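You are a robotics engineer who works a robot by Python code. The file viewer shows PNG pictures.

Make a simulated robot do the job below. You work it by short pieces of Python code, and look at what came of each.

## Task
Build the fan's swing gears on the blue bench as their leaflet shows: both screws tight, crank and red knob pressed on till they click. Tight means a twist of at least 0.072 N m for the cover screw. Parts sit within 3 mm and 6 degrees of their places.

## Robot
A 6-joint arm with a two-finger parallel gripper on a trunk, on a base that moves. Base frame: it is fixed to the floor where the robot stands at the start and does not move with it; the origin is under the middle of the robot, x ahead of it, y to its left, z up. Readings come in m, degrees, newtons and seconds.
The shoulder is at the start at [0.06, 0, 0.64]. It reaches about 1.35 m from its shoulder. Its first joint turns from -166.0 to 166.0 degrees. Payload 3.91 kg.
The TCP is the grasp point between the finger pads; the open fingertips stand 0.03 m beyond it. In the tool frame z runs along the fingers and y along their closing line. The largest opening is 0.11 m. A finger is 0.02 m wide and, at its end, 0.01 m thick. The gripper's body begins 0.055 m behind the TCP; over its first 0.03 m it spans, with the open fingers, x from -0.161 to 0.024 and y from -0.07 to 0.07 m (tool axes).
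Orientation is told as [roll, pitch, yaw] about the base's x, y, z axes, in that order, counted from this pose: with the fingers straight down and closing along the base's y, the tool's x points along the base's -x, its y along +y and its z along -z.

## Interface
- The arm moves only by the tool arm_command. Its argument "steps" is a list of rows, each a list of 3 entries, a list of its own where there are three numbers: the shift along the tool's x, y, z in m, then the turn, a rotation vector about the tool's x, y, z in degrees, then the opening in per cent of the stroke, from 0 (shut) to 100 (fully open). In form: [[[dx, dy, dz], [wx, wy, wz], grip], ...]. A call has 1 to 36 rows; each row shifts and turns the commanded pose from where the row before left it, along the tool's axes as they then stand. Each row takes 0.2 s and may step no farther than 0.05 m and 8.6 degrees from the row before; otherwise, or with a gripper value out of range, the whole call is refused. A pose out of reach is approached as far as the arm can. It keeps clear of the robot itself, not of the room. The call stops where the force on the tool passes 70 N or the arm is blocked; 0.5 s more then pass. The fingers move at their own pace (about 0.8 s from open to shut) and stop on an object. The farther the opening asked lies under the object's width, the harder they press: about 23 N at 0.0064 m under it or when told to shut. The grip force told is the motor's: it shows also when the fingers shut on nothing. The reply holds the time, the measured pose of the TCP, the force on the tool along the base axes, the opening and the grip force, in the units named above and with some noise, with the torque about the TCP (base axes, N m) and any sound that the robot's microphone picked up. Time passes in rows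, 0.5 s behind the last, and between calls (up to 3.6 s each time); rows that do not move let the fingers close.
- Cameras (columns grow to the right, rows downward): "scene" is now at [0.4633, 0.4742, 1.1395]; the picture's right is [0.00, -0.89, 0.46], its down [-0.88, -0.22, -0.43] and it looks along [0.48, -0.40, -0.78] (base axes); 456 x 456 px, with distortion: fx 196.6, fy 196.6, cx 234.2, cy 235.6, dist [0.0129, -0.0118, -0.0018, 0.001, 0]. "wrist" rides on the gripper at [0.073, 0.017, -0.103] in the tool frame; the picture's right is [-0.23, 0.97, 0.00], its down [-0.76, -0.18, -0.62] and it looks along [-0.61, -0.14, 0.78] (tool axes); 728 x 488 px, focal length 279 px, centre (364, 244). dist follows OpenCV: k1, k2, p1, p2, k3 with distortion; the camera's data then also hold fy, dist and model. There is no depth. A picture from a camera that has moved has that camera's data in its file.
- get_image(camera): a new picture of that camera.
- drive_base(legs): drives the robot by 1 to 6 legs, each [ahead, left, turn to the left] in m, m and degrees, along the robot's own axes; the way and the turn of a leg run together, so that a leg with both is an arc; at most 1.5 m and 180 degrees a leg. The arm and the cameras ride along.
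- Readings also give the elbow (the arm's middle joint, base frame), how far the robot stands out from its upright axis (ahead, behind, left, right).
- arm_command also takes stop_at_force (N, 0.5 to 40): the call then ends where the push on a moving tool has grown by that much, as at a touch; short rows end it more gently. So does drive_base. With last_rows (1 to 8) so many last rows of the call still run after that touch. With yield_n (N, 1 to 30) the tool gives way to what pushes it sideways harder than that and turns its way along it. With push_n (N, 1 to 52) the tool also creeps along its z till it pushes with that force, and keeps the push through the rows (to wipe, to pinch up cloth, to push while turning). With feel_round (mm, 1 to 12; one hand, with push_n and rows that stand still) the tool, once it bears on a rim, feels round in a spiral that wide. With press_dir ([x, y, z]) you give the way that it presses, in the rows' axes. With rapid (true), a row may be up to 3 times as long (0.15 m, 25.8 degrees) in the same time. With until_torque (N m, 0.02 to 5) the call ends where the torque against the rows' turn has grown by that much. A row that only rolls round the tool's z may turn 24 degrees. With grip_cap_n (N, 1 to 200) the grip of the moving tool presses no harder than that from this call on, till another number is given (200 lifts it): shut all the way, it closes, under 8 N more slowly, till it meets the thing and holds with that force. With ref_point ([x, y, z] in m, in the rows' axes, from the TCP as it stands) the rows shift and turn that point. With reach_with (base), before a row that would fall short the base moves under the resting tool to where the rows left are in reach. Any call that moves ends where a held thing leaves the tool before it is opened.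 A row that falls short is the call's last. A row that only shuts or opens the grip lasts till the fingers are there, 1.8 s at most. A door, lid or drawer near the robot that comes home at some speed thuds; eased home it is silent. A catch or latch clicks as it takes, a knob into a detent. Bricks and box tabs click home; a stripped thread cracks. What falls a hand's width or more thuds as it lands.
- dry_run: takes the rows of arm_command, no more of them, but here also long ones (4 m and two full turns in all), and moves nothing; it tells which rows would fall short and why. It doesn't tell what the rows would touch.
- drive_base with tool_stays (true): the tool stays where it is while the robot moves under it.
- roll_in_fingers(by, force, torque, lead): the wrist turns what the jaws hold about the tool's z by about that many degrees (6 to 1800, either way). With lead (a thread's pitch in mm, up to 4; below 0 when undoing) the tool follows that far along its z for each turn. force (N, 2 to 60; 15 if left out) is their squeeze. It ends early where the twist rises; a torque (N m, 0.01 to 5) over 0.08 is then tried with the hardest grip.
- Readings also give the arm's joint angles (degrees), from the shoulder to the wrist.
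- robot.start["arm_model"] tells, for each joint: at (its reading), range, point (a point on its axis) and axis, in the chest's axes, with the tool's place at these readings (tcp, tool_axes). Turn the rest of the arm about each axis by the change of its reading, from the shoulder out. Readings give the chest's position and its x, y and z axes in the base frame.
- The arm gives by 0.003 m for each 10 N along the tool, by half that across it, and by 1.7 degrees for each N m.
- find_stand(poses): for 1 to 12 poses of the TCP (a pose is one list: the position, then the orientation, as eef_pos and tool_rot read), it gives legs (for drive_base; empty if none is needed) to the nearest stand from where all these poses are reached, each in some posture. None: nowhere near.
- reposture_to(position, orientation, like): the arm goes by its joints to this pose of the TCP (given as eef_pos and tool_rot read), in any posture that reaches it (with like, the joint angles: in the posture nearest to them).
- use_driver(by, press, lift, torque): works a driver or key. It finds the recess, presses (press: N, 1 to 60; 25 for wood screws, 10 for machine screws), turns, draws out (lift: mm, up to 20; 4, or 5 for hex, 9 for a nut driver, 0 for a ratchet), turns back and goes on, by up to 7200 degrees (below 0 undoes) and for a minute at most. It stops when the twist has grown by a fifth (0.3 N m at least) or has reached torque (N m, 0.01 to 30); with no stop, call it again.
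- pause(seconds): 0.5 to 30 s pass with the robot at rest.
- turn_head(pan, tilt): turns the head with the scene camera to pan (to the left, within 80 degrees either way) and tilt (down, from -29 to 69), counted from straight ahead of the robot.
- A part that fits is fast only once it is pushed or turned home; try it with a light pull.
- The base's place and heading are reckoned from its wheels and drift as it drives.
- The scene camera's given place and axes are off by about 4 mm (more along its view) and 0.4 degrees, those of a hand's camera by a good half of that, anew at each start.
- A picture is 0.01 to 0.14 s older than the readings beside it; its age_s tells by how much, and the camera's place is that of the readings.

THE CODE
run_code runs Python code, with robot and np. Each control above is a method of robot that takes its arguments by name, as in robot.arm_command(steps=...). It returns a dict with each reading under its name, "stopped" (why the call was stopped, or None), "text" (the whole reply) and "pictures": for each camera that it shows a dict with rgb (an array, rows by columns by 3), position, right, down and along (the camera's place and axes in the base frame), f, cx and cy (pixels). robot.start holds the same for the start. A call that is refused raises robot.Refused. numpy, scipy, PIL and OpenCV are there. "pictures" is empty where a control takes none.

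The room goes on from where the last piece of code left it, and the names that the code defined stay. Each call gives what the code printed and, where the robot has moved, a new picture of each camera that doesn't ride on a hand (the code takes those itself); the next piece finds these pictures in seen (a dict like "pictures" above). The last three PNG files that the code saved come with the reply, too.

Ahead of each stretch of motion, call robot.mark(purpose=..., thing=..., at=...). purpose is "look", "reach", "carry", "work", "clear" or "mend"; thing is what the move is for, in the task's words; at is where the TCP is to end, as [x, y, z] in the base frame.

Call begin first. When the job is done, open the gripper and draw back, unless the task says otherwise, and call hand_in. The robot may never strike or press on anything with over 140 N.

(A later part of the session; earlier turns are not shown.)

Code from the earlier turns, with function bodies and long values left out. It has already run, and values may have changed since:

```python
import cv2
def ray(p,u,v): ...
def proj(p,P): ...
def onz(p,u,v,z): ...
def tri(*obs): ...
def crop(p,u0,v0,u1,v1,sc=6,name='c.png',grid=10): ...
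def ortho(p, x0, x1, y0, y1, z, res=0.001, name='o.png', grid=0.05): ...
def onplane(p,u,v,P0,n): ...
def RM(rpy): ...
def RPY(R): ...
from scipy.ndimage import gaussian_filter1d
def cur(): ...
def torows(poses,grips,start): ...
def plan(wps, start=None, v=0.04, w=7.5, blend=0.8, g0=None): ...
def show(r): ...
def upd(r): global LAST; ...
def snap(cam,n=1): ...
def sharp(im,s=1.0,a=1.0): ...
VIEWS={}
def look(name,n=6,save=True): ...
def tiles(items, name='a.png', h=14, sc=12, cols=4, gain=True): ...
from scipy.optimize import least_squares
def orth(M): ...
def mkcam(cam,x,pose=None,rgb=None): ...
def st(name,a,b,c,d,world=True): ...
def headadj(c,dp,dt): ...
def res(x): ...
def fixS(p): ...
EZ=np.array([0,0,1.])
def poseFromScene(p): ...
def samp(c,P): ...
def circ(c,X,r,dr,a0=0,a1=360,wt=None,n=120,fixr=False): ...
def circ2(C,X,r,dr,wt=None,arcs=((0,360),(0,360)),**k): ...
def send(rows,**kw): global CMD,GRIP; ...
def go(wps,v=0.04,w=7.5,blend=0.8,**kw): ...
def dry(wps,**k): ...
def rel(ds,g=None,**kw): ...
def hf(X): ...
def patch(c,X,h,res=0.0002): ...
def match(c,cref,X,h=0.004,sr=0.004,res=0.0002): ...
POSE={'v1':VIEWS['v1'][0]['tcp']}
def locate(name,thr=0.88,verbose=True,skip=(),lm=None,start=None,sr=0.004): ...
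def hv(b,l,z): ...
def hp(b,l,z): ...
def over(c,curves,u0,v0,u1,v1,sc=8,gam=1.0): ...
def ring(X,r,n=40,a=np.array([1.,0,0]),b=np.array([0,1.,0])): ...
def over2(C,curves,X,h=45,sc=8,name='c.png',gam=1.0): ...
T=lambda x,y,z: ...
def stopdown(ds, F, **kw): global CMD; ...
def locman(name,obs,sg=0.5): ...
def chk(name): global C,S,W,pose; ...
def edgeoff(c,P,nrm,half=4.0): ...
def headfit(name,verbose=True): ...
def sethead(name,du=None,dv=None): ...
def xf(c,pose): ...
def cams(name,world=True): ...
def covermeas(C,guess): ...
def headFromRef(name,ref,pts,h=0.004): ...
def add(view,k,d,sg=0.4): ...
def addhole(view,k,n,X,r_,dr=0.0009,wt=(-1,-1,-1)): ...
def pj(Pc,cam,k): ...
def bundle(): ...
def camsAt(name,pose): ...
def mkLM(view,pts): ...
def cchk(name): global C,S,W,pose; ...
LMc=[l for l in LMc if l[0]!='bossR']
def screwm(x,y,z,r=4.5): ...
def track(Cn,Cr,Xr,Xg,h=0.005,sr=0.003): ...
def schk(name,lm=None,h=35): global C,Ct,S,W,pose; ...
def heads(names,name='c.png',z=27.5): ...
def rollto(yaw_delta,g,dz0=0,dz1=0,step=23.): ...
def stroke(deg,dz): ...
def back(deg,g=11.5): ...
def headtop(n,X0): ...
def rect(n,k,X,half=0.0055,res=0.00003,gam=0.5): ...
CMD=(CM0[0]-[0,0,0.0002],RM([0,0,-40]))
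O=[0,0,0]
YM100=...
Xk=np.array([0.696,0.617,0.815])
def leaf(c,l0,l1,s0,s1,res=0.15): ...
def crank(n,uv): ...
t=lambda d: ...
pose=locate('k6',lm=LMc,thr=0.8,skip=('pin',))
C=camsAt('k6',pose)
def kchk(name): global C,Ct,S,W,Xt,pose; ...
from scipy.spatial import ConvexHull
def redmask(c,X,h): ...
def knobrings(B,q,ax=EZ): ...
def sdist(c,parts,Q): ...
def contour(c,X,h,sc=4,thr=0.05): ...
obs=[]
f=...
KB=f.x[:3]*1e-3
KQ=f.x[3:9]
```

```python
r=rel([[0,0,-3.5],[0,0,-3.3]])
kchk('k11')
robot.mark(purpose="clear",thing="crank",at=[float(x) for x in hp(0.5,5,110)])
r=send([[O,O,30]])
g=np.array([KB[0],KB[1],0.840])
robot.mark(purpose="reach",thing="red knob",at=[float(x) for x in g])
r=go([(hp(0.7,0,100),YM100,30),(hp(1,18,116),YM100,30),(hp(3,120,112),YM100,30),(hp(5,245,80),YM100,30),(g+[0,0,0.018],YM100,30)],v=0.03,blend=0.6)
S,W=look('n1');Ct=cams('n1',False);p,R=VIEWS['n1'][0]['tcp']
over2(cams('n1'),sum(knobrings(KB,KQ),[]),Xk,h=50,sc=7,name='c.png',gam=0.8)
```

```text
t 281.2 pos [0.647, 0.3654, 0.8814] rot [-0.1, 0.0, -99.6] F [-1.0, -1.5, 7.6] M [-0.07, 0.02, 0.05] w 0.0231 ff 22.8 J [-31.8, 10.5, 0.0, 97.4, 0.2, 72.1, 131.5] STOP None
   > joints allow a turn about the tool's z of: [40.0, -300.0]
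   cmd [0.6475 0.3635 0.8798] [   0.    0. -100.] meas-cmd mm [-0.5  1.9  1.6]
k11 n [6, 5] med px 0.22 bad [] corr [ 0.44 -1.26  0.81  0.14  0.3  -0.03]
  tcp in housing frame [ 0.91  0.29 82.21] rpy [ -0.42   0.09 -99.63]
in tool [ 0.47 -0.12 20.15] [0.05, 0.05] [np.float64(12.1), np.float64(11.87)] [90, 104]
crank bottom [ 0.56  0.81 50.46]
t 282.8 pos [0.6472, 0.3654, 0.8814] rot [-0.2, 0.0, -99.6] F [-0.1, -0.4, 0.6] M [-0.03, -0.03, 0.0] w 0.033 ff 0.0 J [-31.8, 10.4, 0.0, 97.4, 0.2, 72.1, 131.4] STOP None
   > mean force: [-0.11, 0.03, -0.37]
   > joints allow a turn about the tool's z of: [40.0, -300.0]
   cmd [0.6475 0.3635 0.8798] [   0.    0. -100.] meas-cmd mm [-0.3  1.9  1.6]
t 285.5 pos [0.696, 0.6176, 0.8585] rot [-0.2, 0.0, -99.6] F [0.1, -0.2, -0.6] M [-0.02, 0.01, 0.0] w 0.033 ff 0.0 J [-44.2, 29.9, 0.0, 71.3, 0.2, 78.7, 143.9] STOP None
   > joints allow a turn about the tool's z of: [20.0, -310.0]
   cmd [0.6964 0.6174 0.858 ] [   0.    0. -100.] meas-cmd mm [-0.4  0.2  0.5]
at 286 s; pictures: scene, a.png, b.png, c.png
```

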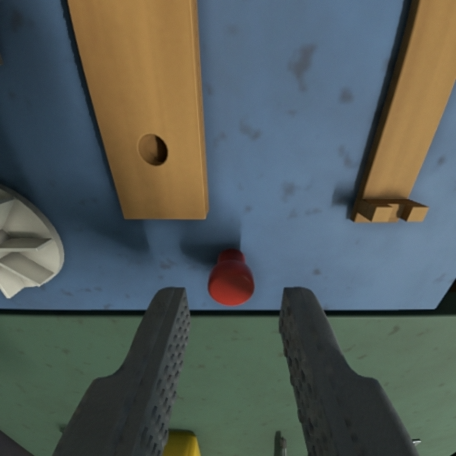

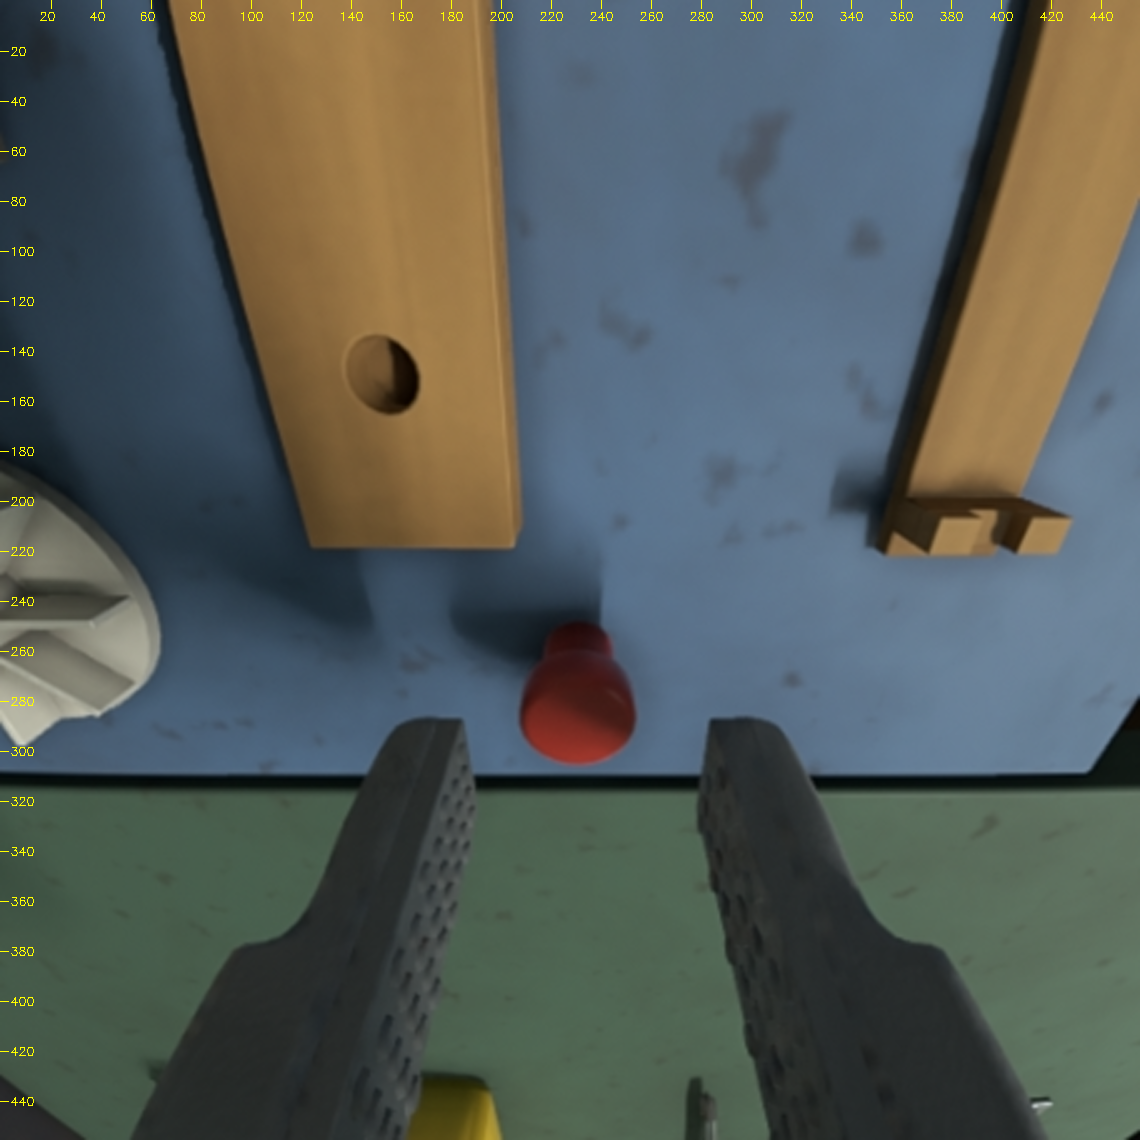

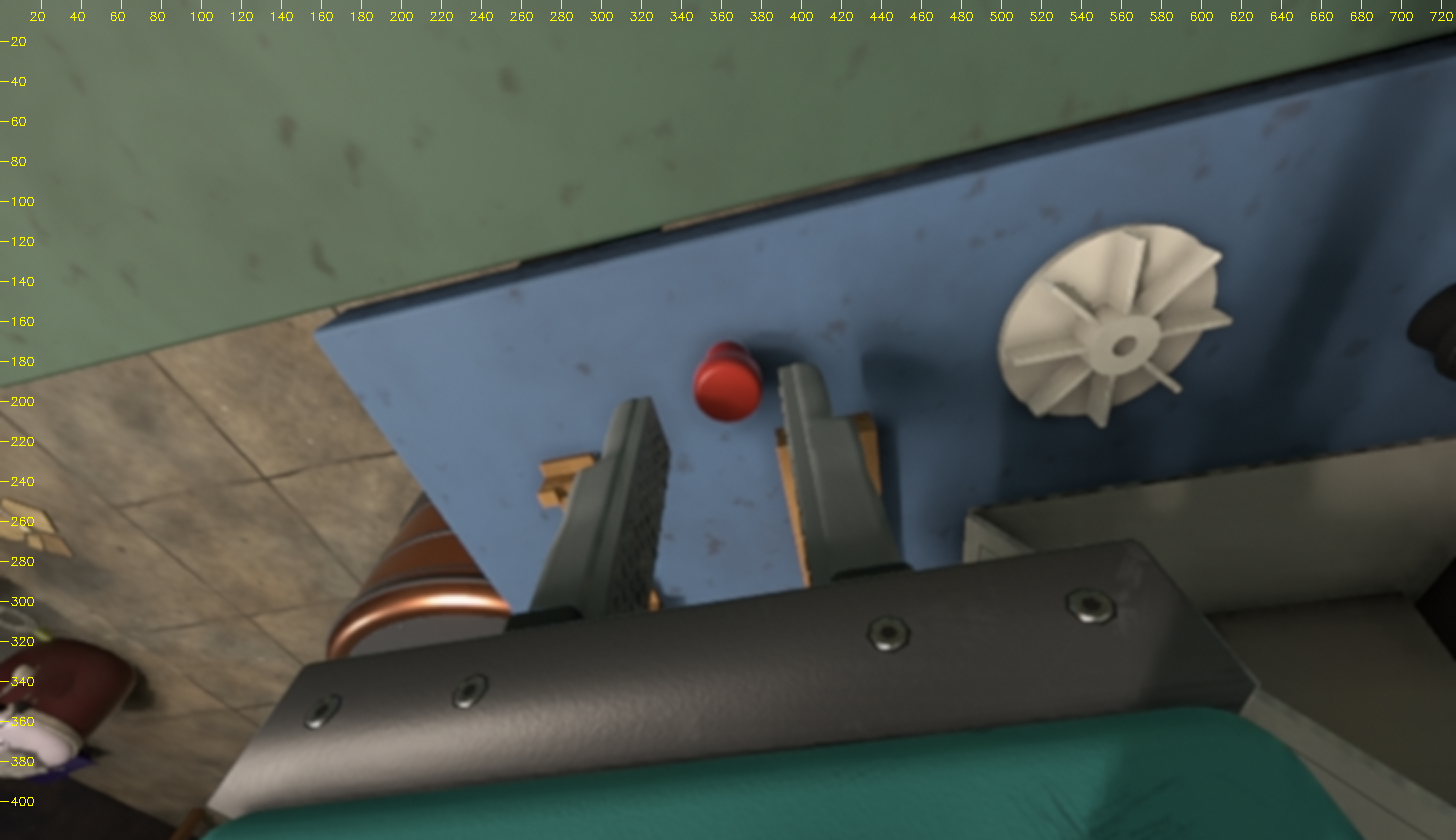

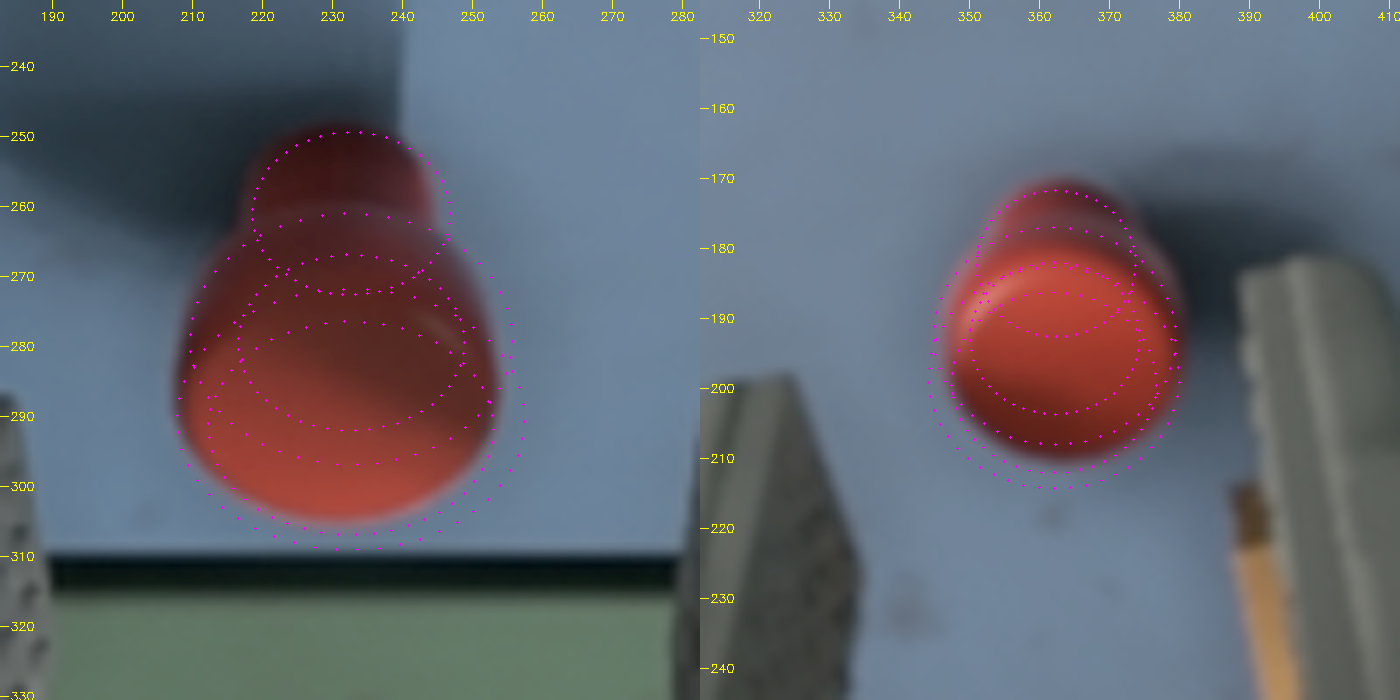

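```python
def kfit(n,B0,free=False,tilt=False,hs=(50,35),filt=None):
    Ct=cams(n,False);B0=np.array(B0,float)
    ob=[(c,contour(c,(B0-[0,0,12])*1e-3,h)) for c,h in zip(Ct,hs)]
    if filt: ob=[(c,Q[filt(k,Q)]) for k,(c,Q) in enumerate(ob)]
    def mod(x):
        ax=np.array([x[9] if tilt else 0,0,-1.]);ax/=np.linalg.norm(ax)
        return knobrings(x[:3]*1e-3,x[3:9] if free else KQ,ax)
    x0=np.r_[B0,KQ,0]
    f=least_squares(lambda x:np.concatenate([sdist(c,mod(x),Q) for c,Q in ob]+[(x-x0)*0.05]),x0,loss='cauchy',f_scale=0.5)
    print(n,'base in tool',f.x[:3].round(2),'shape',f.x[3:9].round(2),'tilt deg',np.degrees(f.x[9]).round(2),'res',np.abs(f.fun).mean().round(2))
    over2(Ct,sum(mod(f.x),[]),(f.x[:3]-[0,0,12])*1e-3,h=55,sc=6,gam=0.7)
    return f.x
x=kfit('n1',[0,1,60],free=True)
R=CMD[1];d=VIEWS['n1'][0]['tcp'][1]@x[:3];print(d)
if abs(x[0])<3 and abs(x[1])<3:
    dz=x[2]-41
    r=send([[t([d[0]*0.5,d[1]*0.5,-dz*0.55]),O,26],[t([d[0]*0.2,d[1]*0.2,-dz*0.45]),O,26],[O,O,26],[O,O,0],[O,O,0]])
    KQ=x[3:9]
    S,W=look('n2',save=False);x2=kfit('n2',[0,0,41],tilt=True)
```

```text
n1 base in tool [ 0.4   1.61 60.54] shape [ 7.09 14.29  9.79 21.18  8.28 21.59] tilt deg 0.0 res 0.4
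[  1.4461   0.1621 -60.5498]
t 287.0 pos [0.697, 0.6192, 0.8397] rot [-0.1, 0.2, -99.7] F [-0.6, -0.5, 0.5] M [0.0, -0.02, 0.02] w 0.0179 ff 22.3 J [-44.2, 30.2, 0.0, 73.0, 0.1, 76.4, 143.9] STOP None
   > mean force: [0.15, -0.2, -0.25]
   > joints allow a turn about the tool's z of: [20.0, -310.0]
   cmd [0.6974 0.6175 0.8385] [   0.    0. -100.] meas-cmd mm [-0.4  1.7  1.2]
n2 base in tool [-2.   -0.08 39.49] shape [ 7.09 14.29  9.79 21.18  8.28 21.59] tilt deg 2.77 res 0.75
at 287 s; pictures: scene, c.png
```

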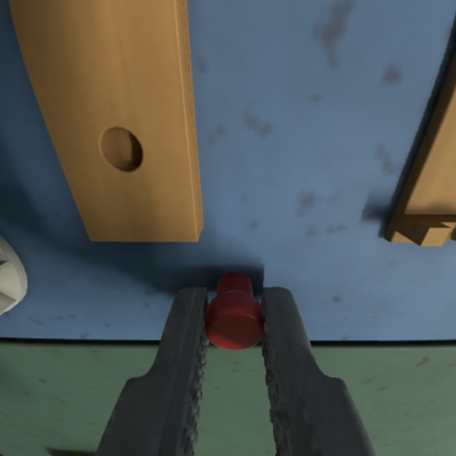

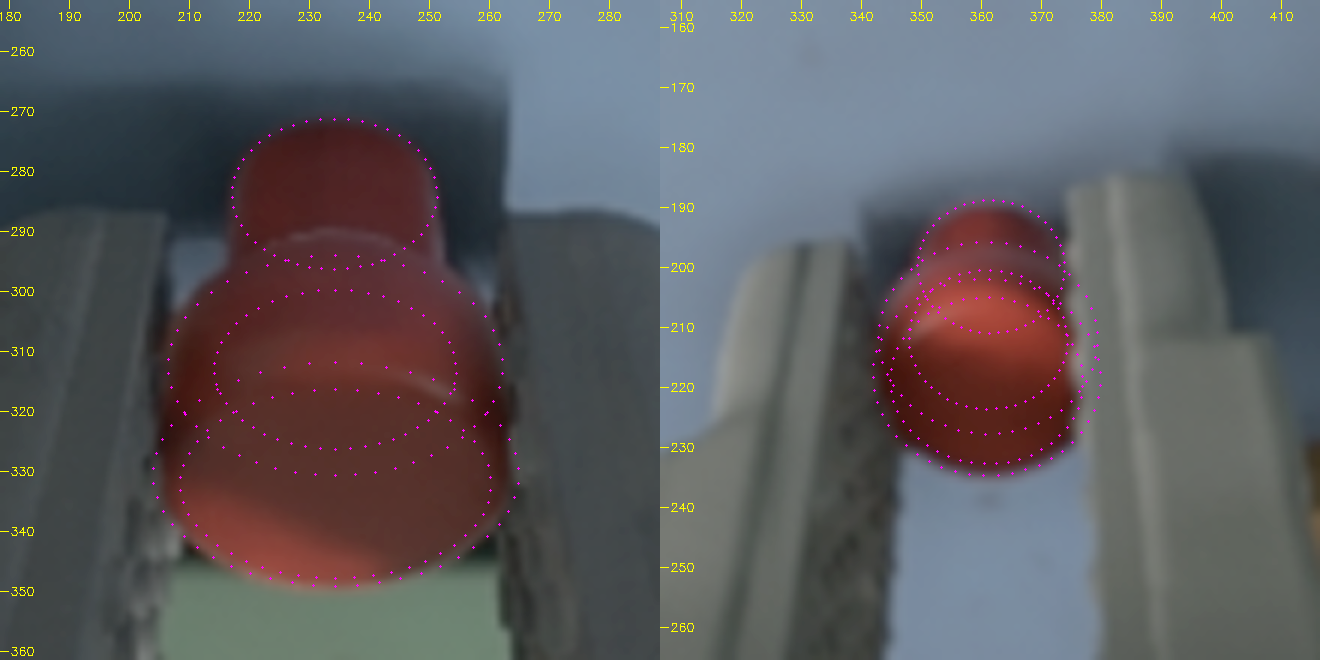

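```python
def edges(c,X,r,a0,a1,dr=0.0012,n=25):
    th=np.radians(np.linspace(a0,a1,n));rs=np.linspace(r-dr,r+dr,81);D=np.stack([np.cos(th),np.sin(th),0*th],1)
    I=samp(c,X+D[:,None]*rs[None,:,None]);G=gaussian_filter1d(I,0.0002/(rs[1]-rs[0]),axis=1,order=1)@np.array([-0.5,0.75,0.25])
    k=G.argmax(1);return proj(c,X+D*rs[k][:,None]).reshape(-1,2)
def foot(n,B0,r=6.9,fixz=None):
    Ct=cams(n,False);B=np.array(B0,float)
    for it in range(3):
        E=[edges(Ct[0],B*1e-3,r*1e-3,115,245),edges(Ct[1],B*1e-3,r*1e-3,-50,70)]
        def rs(x):
            z=x[2] if fixz is None else fixz
            return np.concatenate([[np.linalg.norm(onz(c,u,v,z*1e-3)[:2]*1e3-x[:2])-r for u,v in e] for c,e in zip(Ct,E)])
        f=least_squares(rs,B,loss='cauchy',f_scale=0.2);B=f.x
        if fixz: B[2]=fixz
    print(n,'foot',B.round(2),np.abs(f.fun).mean().round(3));return B
for r_ in (6.8,7.0):
    B1=foot('n1',[0.4,1.6,60.5],r_);B2=foot('n2',[-1.5,0,40.5],r_)
# how far the hand went between the two pictures, from bench marks
Ca,Cb=cams('n1',False),cams('n2',False)
for (u,v),(u2,v2) in [((316.2,271.5),(338,296.7))]:
    for zb in (39.5,40.5,41.5): print(zb,(onz(Ca[0],u,v,B1[2]*1e-3)*1e3).round(2),(onz(Cb[0],u2,v2,zb*1e-3)*1e3).round(2))
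over2(Cb,sum(knobrings(B2*1e-3,KQ,-EZ),[]),(B2-[0,0,12])*1e-3,h=45,sc=8,gam=0.6)
```

```text
n1 foot [ 0.03  1.42 60.36] 0.065
n2 foot [-1.97 -0.09 39.45] 0.088
n1 foot [-0.01  1.41 59.9 ] 0.083
n2 foot [-2.02 -0.08 39.07] 0.129
39.5 [  7.46 -43.36  59.9 ] [  4.94 -44.67  39.5 ]
40.5 [  7.46 -43.36  59.9 ] [  5.95 -45.38  40.5 ]
41.5 [  7.46 -43.36  59.9 ] [  6.96 -46.1   41.5 ]
at 287 s; pictures: c.png
```

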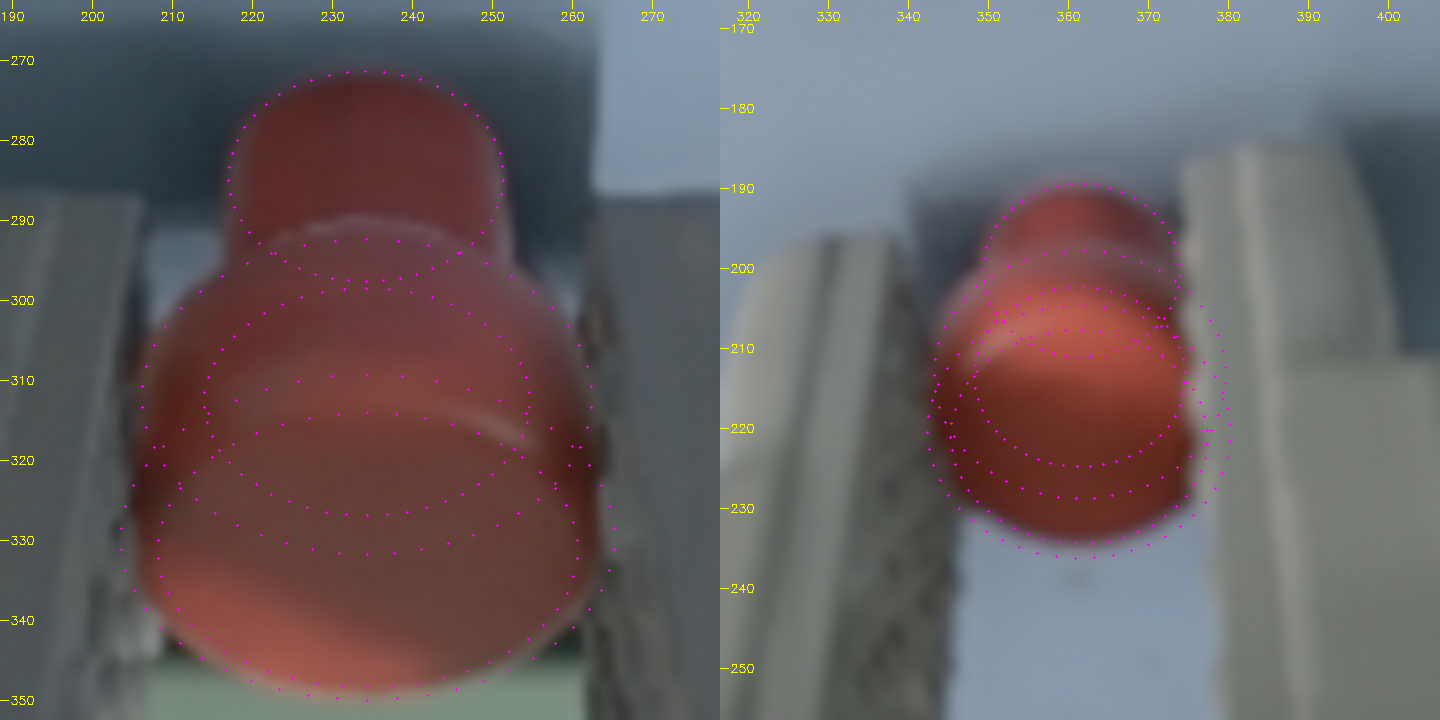

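```python
g=hp(-2.1,28.2,117)
robot.mark(purpose="carry",thing="red knob",at=[float(x) for x in hp(-2.1,28.2,96)])
r=go([(hp(6,257,68),YM100,0),(hp(2,140,115),YM100,0),(hp(-2,38,126),YM100,0),(g,YM100,0)],v=0.03,blend=0.6)
def nchk(name):
    global S,W,pose,C,Ct,B2
    S,W=look(name);pose=locate(name,lm=LMc,thr=0.8,skip=('pin',));C=camsAt(name,pose);Ct=cams(name,False)
    B=foot(name,B2,6.8)
    print('foot (measured)',hf(T(*B)).round(2),' foot (as gripped)',hf(T(*B2)).round(2))
    X,e,rr,q=circ2(C,hp(0.4,0.3,62.1),0.0118,0.0015);print('crank top',hf(X).round(2),e,rr,q)
    over2(C,sum(knobrings(T(*B2),KQ,-pose[1][:,2]),[])[::2]+[ring(hp(-2.2,26.3,66.6),0.003,20),ring(hp(-2.1,26.3,50),0.0075),ring(hp(0.4,0.3,62.1),0.0119)],hp(-2,26,70),h=70,sc=5,gam=0.6)
B2=np.array([-1.97,-0.09,39.45])
print([l[0] for l in LMc])
nchk('n3')
```

```text
t 289.7 pos [0.6489, 0.393, 0.9182] rot [-0.1, 0.2, -99.7] F [-0.9, 0.6, 0.1] M [-0.02, 0.04, 0.02] w 0.0179 ff 23.4 J [-33.6, 11.3, 0.0, 92.5, 0.1, 75.8, 133.3] STOP None
   > joints allow a turn about the tool's z of: [40.0, -300.0]
   cmd [0.6493 0.3921 0.917 ] [   0.    0. -100.] meas-cmd mm [-0.4  0.9  1.2]
['tRB', 'tRF', 'pRB', 'pRF', 'boltR', 'pin', 'bush', 'tLF', 'tLB', 'pLF', 'pLB', 'boltL', 'pin', 'bush']
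n3 n [3, 5] med px 0.23 bad [] corr [ 1.15 -0.52 -0.48  0.09 -0.01  0.02]
  tcp in housing frame [ -1.44  28.66 117.72] rpy [ -0.11   0.29 -99.68]
n3 foot [-1.87 -0.03 39.42] 0.088
foot (measured) [-1.54 26.99 78.29]  foot (as gripped) [-1.59 26.89 78.26]
crank top [-1.69  1.45 60.85] [1.86, 1.86] [np.float64(12.0), np.float64(12.85)] [106, 90]
at 290 s; pictures: scene, a.png, b.png, c.png
```

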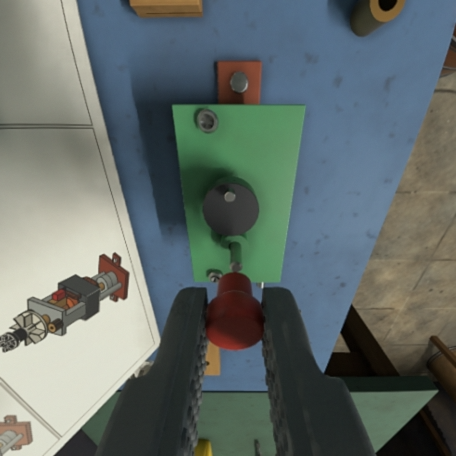

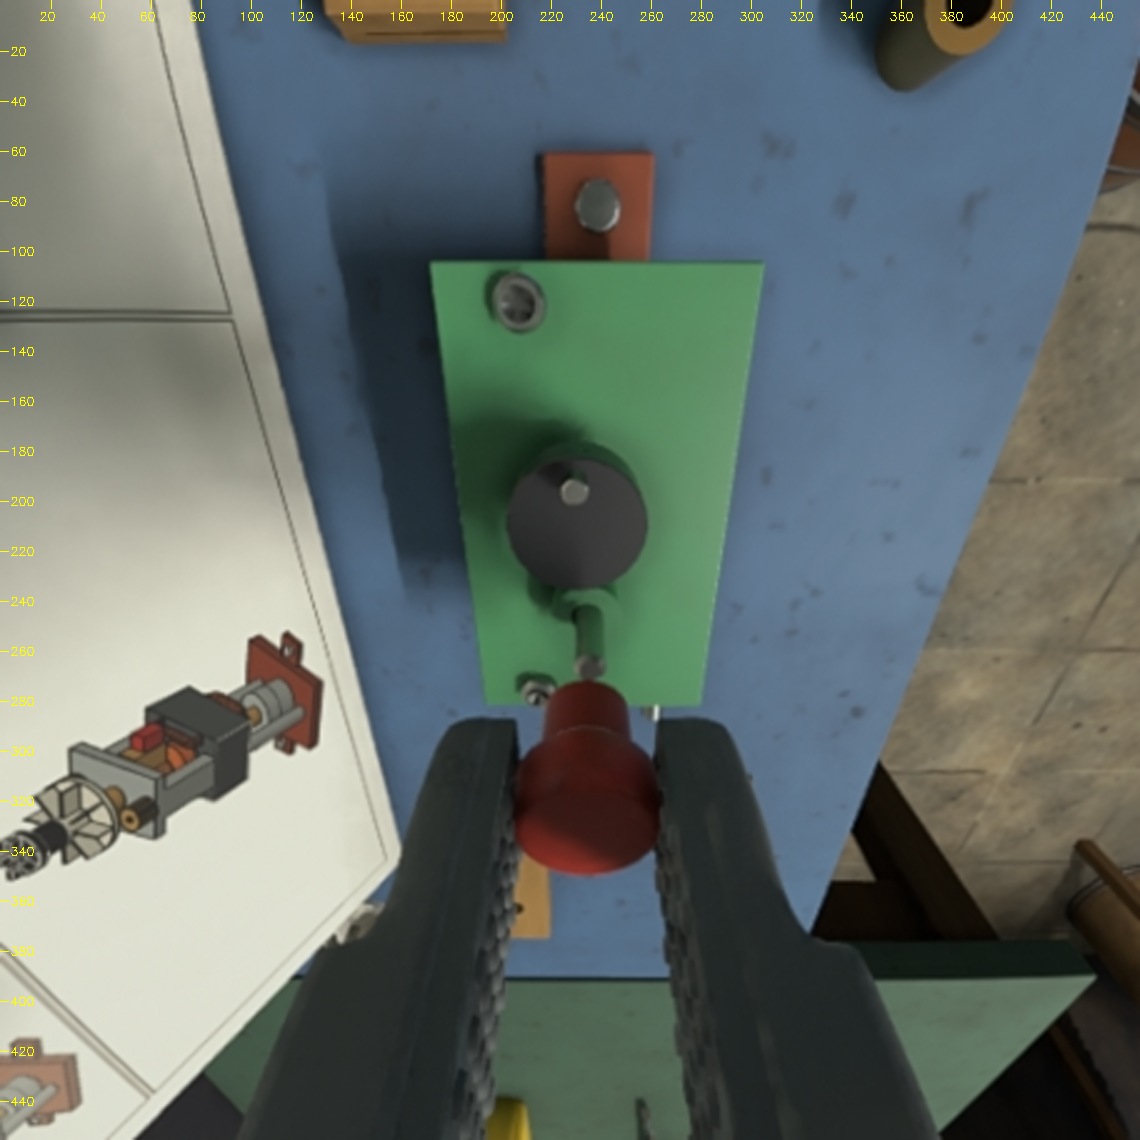

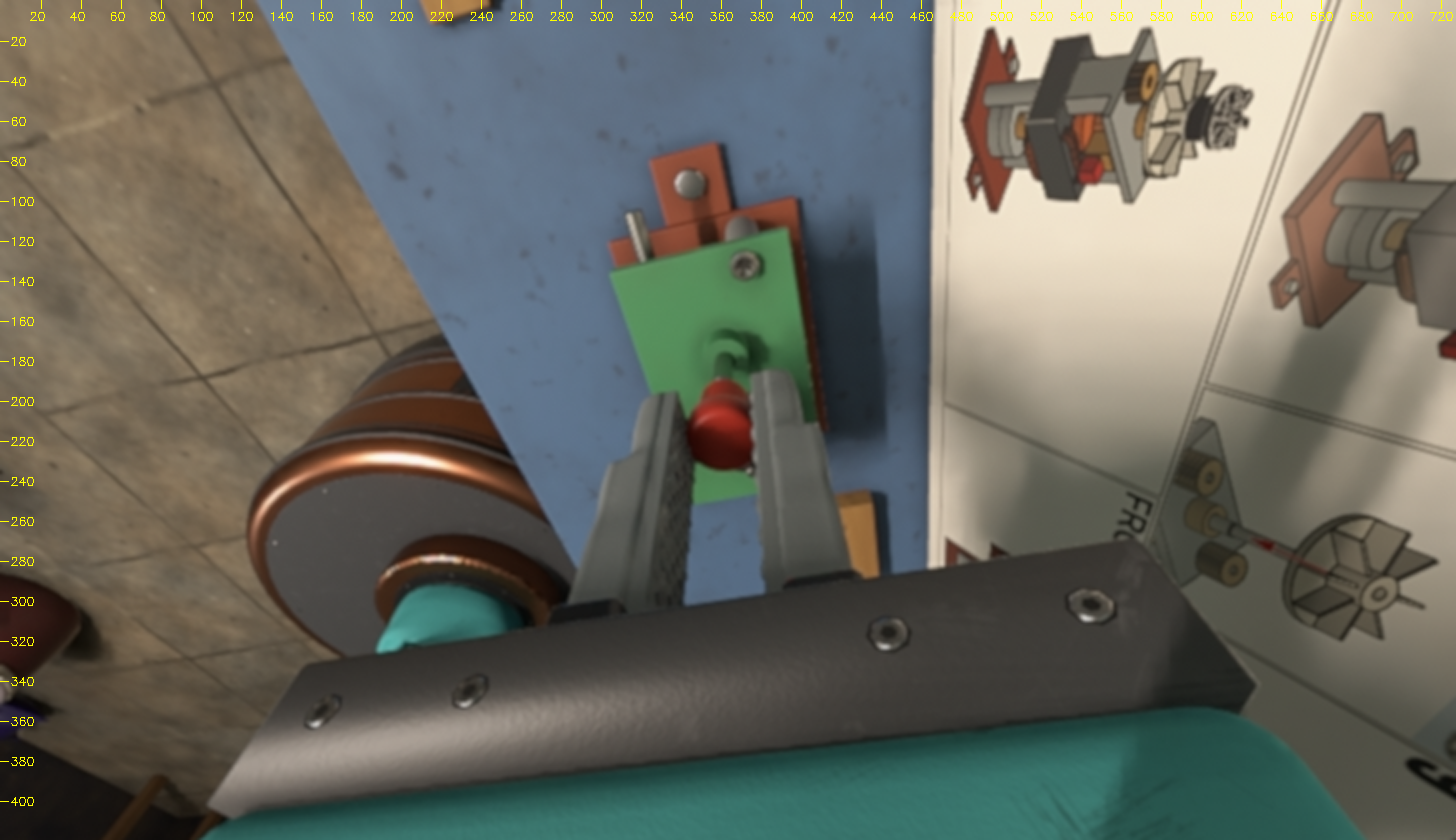

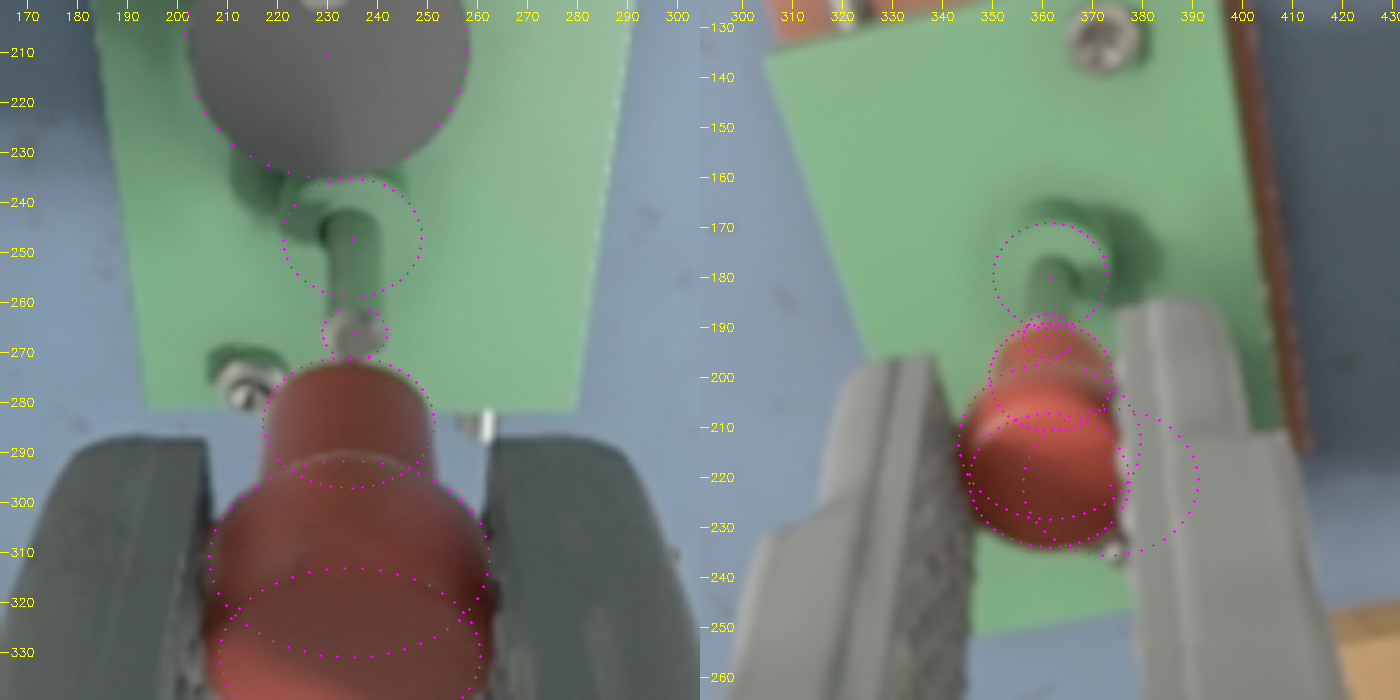

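```python
r=rel([hv(-0.4,-0.4,-4.5),hv(-0.1,-0.1,-4)])
nchk('n4')
```

```text
t 290.7 pos [0.6491, 0.392, 0.9087] rot [-0.1, 0.2, -99.7] F [-0.4, 0.2, 0.3] M [0.02, -0.01, 0.0] w 0.0179 ff 22.8 J [-33.7, 11.3, 0.0, 93.5, 0.1, 74.9, 133.3] STOP None
   > joints allow a turn about the tool's z of: [40.0, -300.0]
   cmd [0.6487 0.3917 0.9085] [   0.    0. -100.] meas-cmd mm [0.4 0.3 0.2]
n4 n [3, 5] med px 0.19 bad [] corr [-0.08 -0.26 -0.12  0.06 -0.03  0.03]
  tcp in housing frame [ -2.33  27.75 108.58] rpy [ -0.08   0.27 -99.67]
n4 foot [-1.88  0.02 39.5 ] 0.074
foot (measured) [-2.35 26.06 69.07]  foot (as gripped) [-2.46 25.97 69.12]
crank top [-0.95  0.84 62.25] [1.05, 1.05] [np.float64(11.9), np.float64(10.83)] [103, 83]
at 291 s; pictures: scene, a.png, b.png, c.png
```

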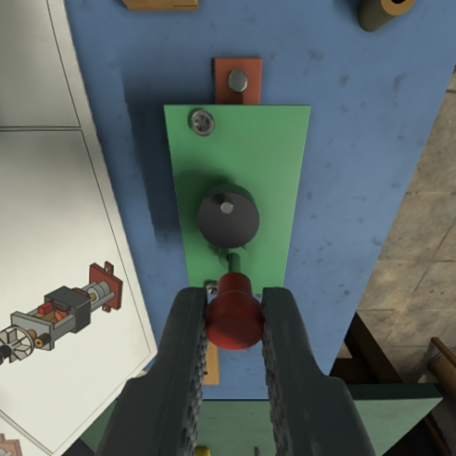

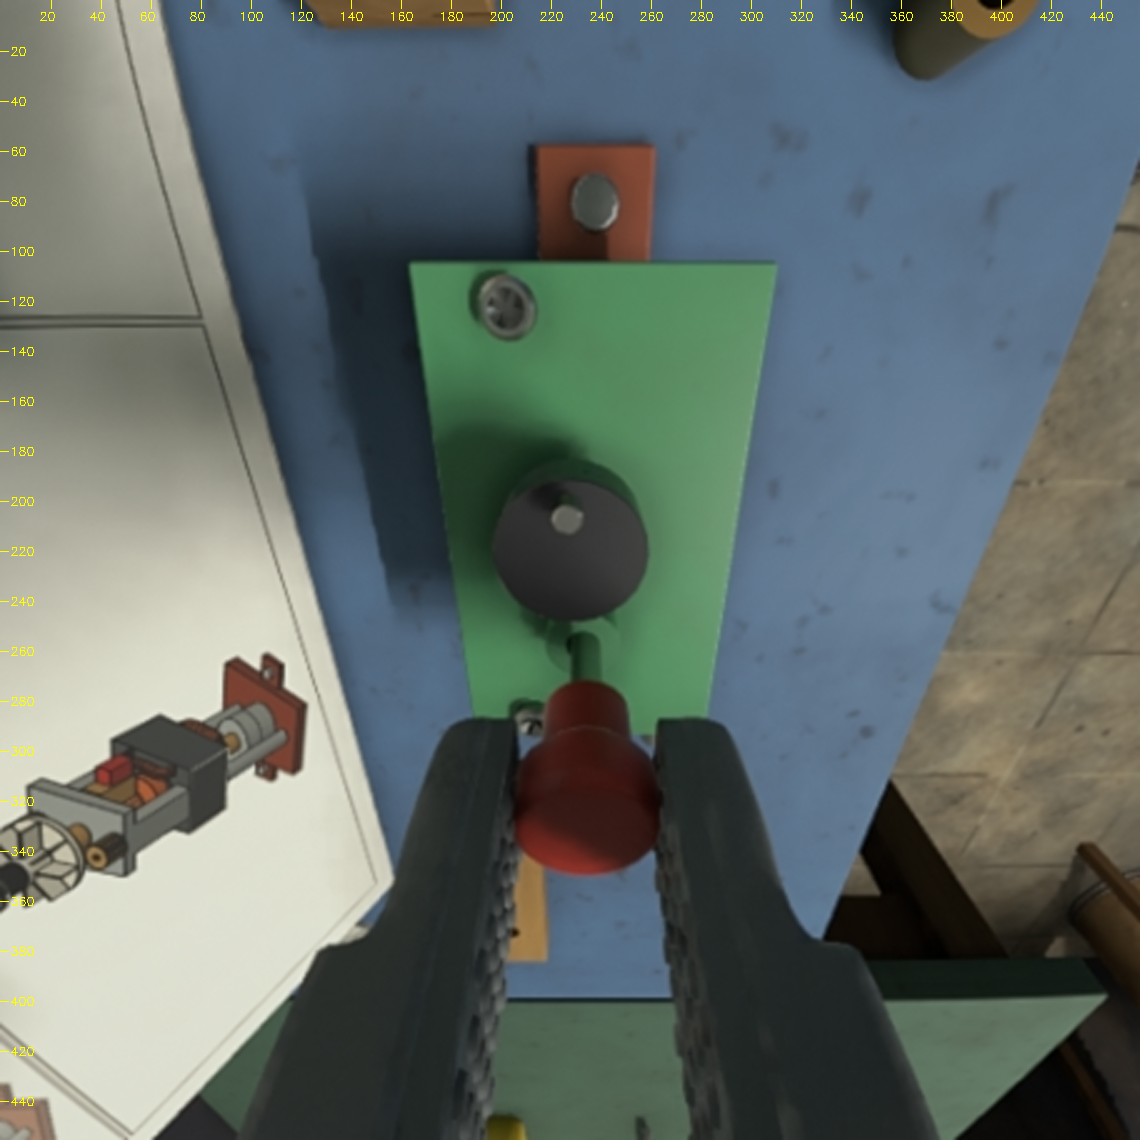

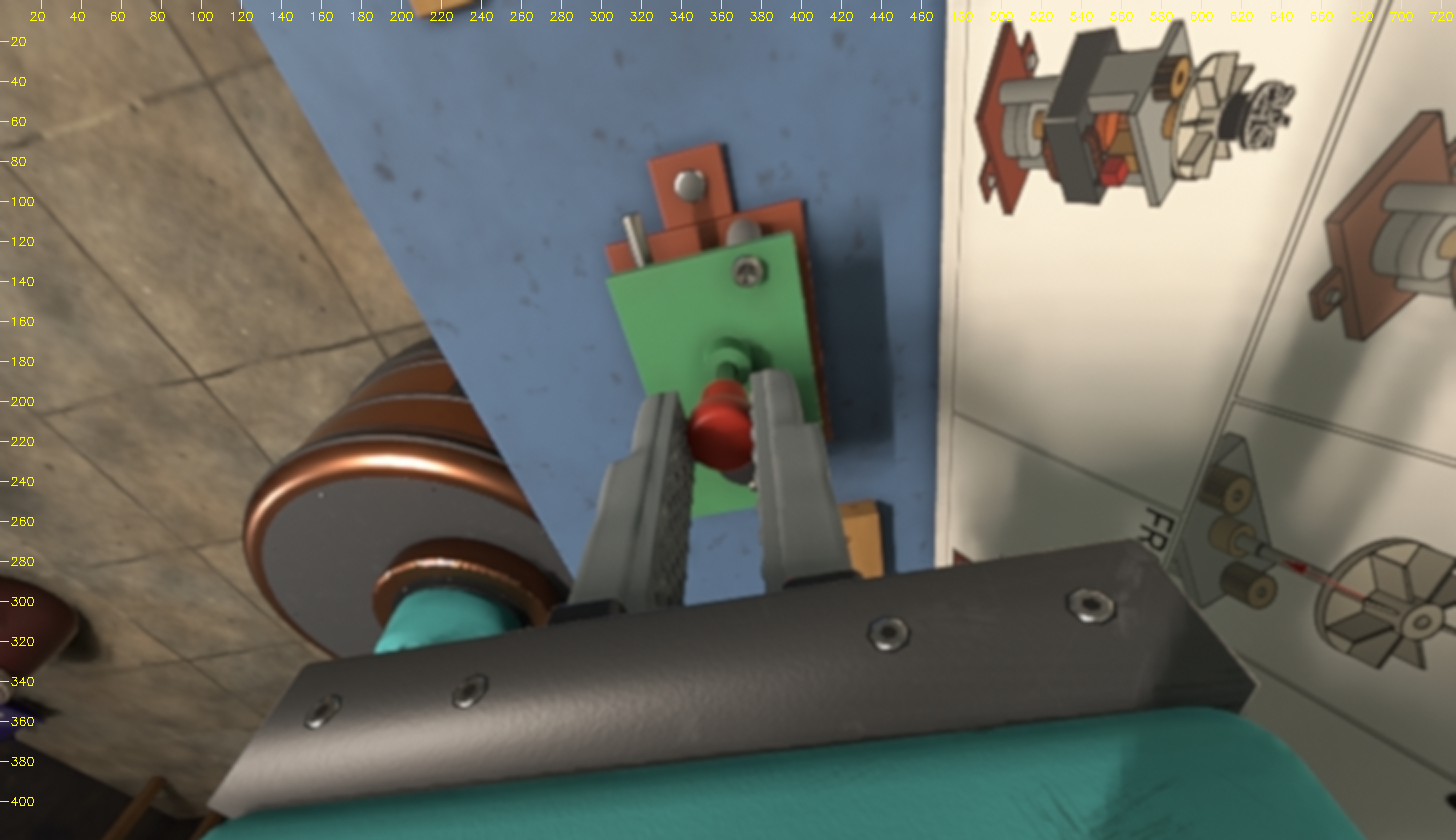

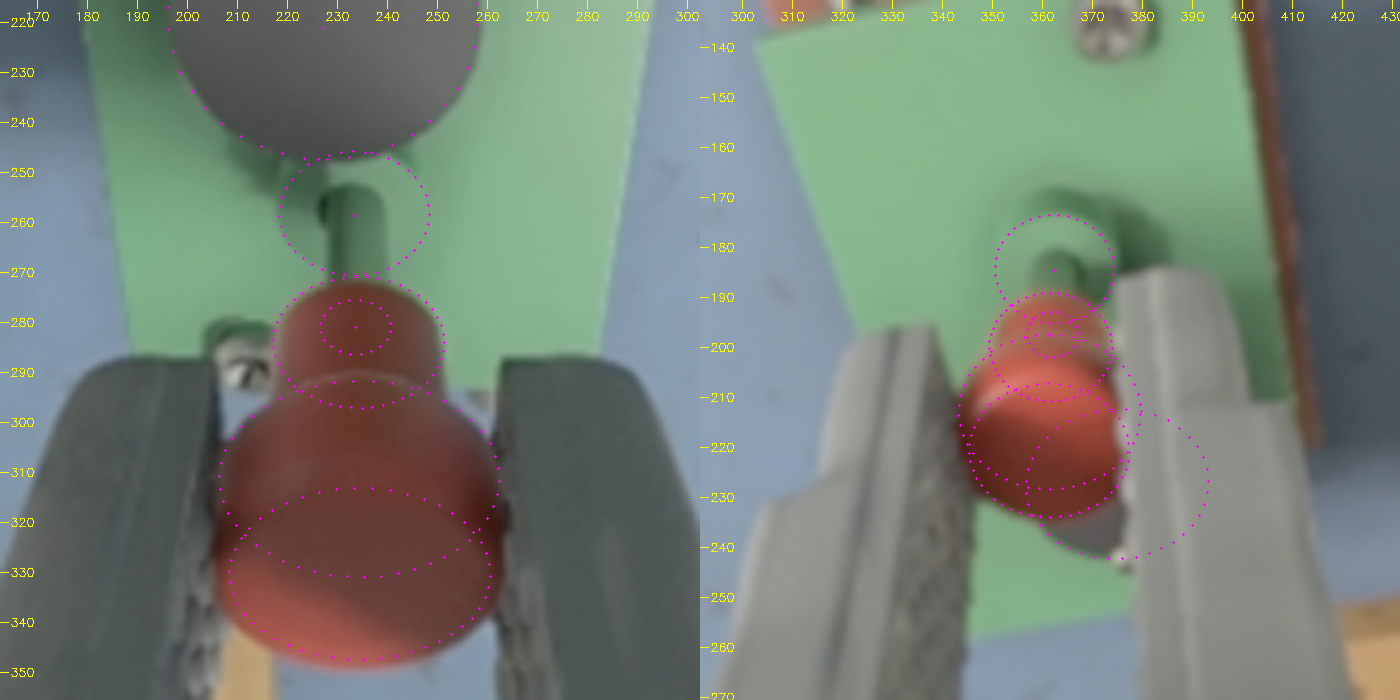

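```python
robot.mark(purpose="work",thing="red knob",at=[float(x) for x in hp(-2.1,28.2,96)])
r=stopdown([hv(0,0,-1.5)]*3+[hv(0,0,-2.0)]*8,8)
nchk('n5')
```

```text
t 293.2 pos [0.6503, 0.3924, 0.8984] rot [0.0, 0.2, -99.7] F [0.5, -0.8, 2.4] M [0.01, -0.06, 0.0] w 0.0179 ff 23.1 J [-33.7, 11.5, 0.0, 94.4, 0.0, 73.6, 133.4] STOP stopped in row 10: the force on the tool changed by as much as was asked; the commanded pose now lies on the row's line, as far along as the tool got
   > joints allow a turn about the tool's z of: [40.0, -300.0]
   > heard: snap
   > stopped in row 10: the force on the tool changed by as much as was asked; the commanded pose now lies on the row's line, as far along as the tool got
   cmd [0.6487 0.3917 0.888 ] [   0.    0. -100.] meas-cmd mm [ 1.6  0.7 10.4]
n5 n [3, 5] med px 0.15 bad [] corr [-1.41 -0.72 -1.17  0.05 -0.02  0.03]
  tcp in housing frame [-2.45 27.67 97.23] rpy [  0.01   0.25 -99.67]
n5 foot [-1.83  0.07 39.68] 0.174
foot (measured) [-2.37 26.01 57.54]  foot (as gripped) [-2.52 25.87 57.77]
crank top [-0.57  0.38 63.12] [0.62, 0.62] [np.float64(11.71), np.float64(10.35)] [97, 81]
at 293 s; pictures: scene, a.png, b.png, c.png
```

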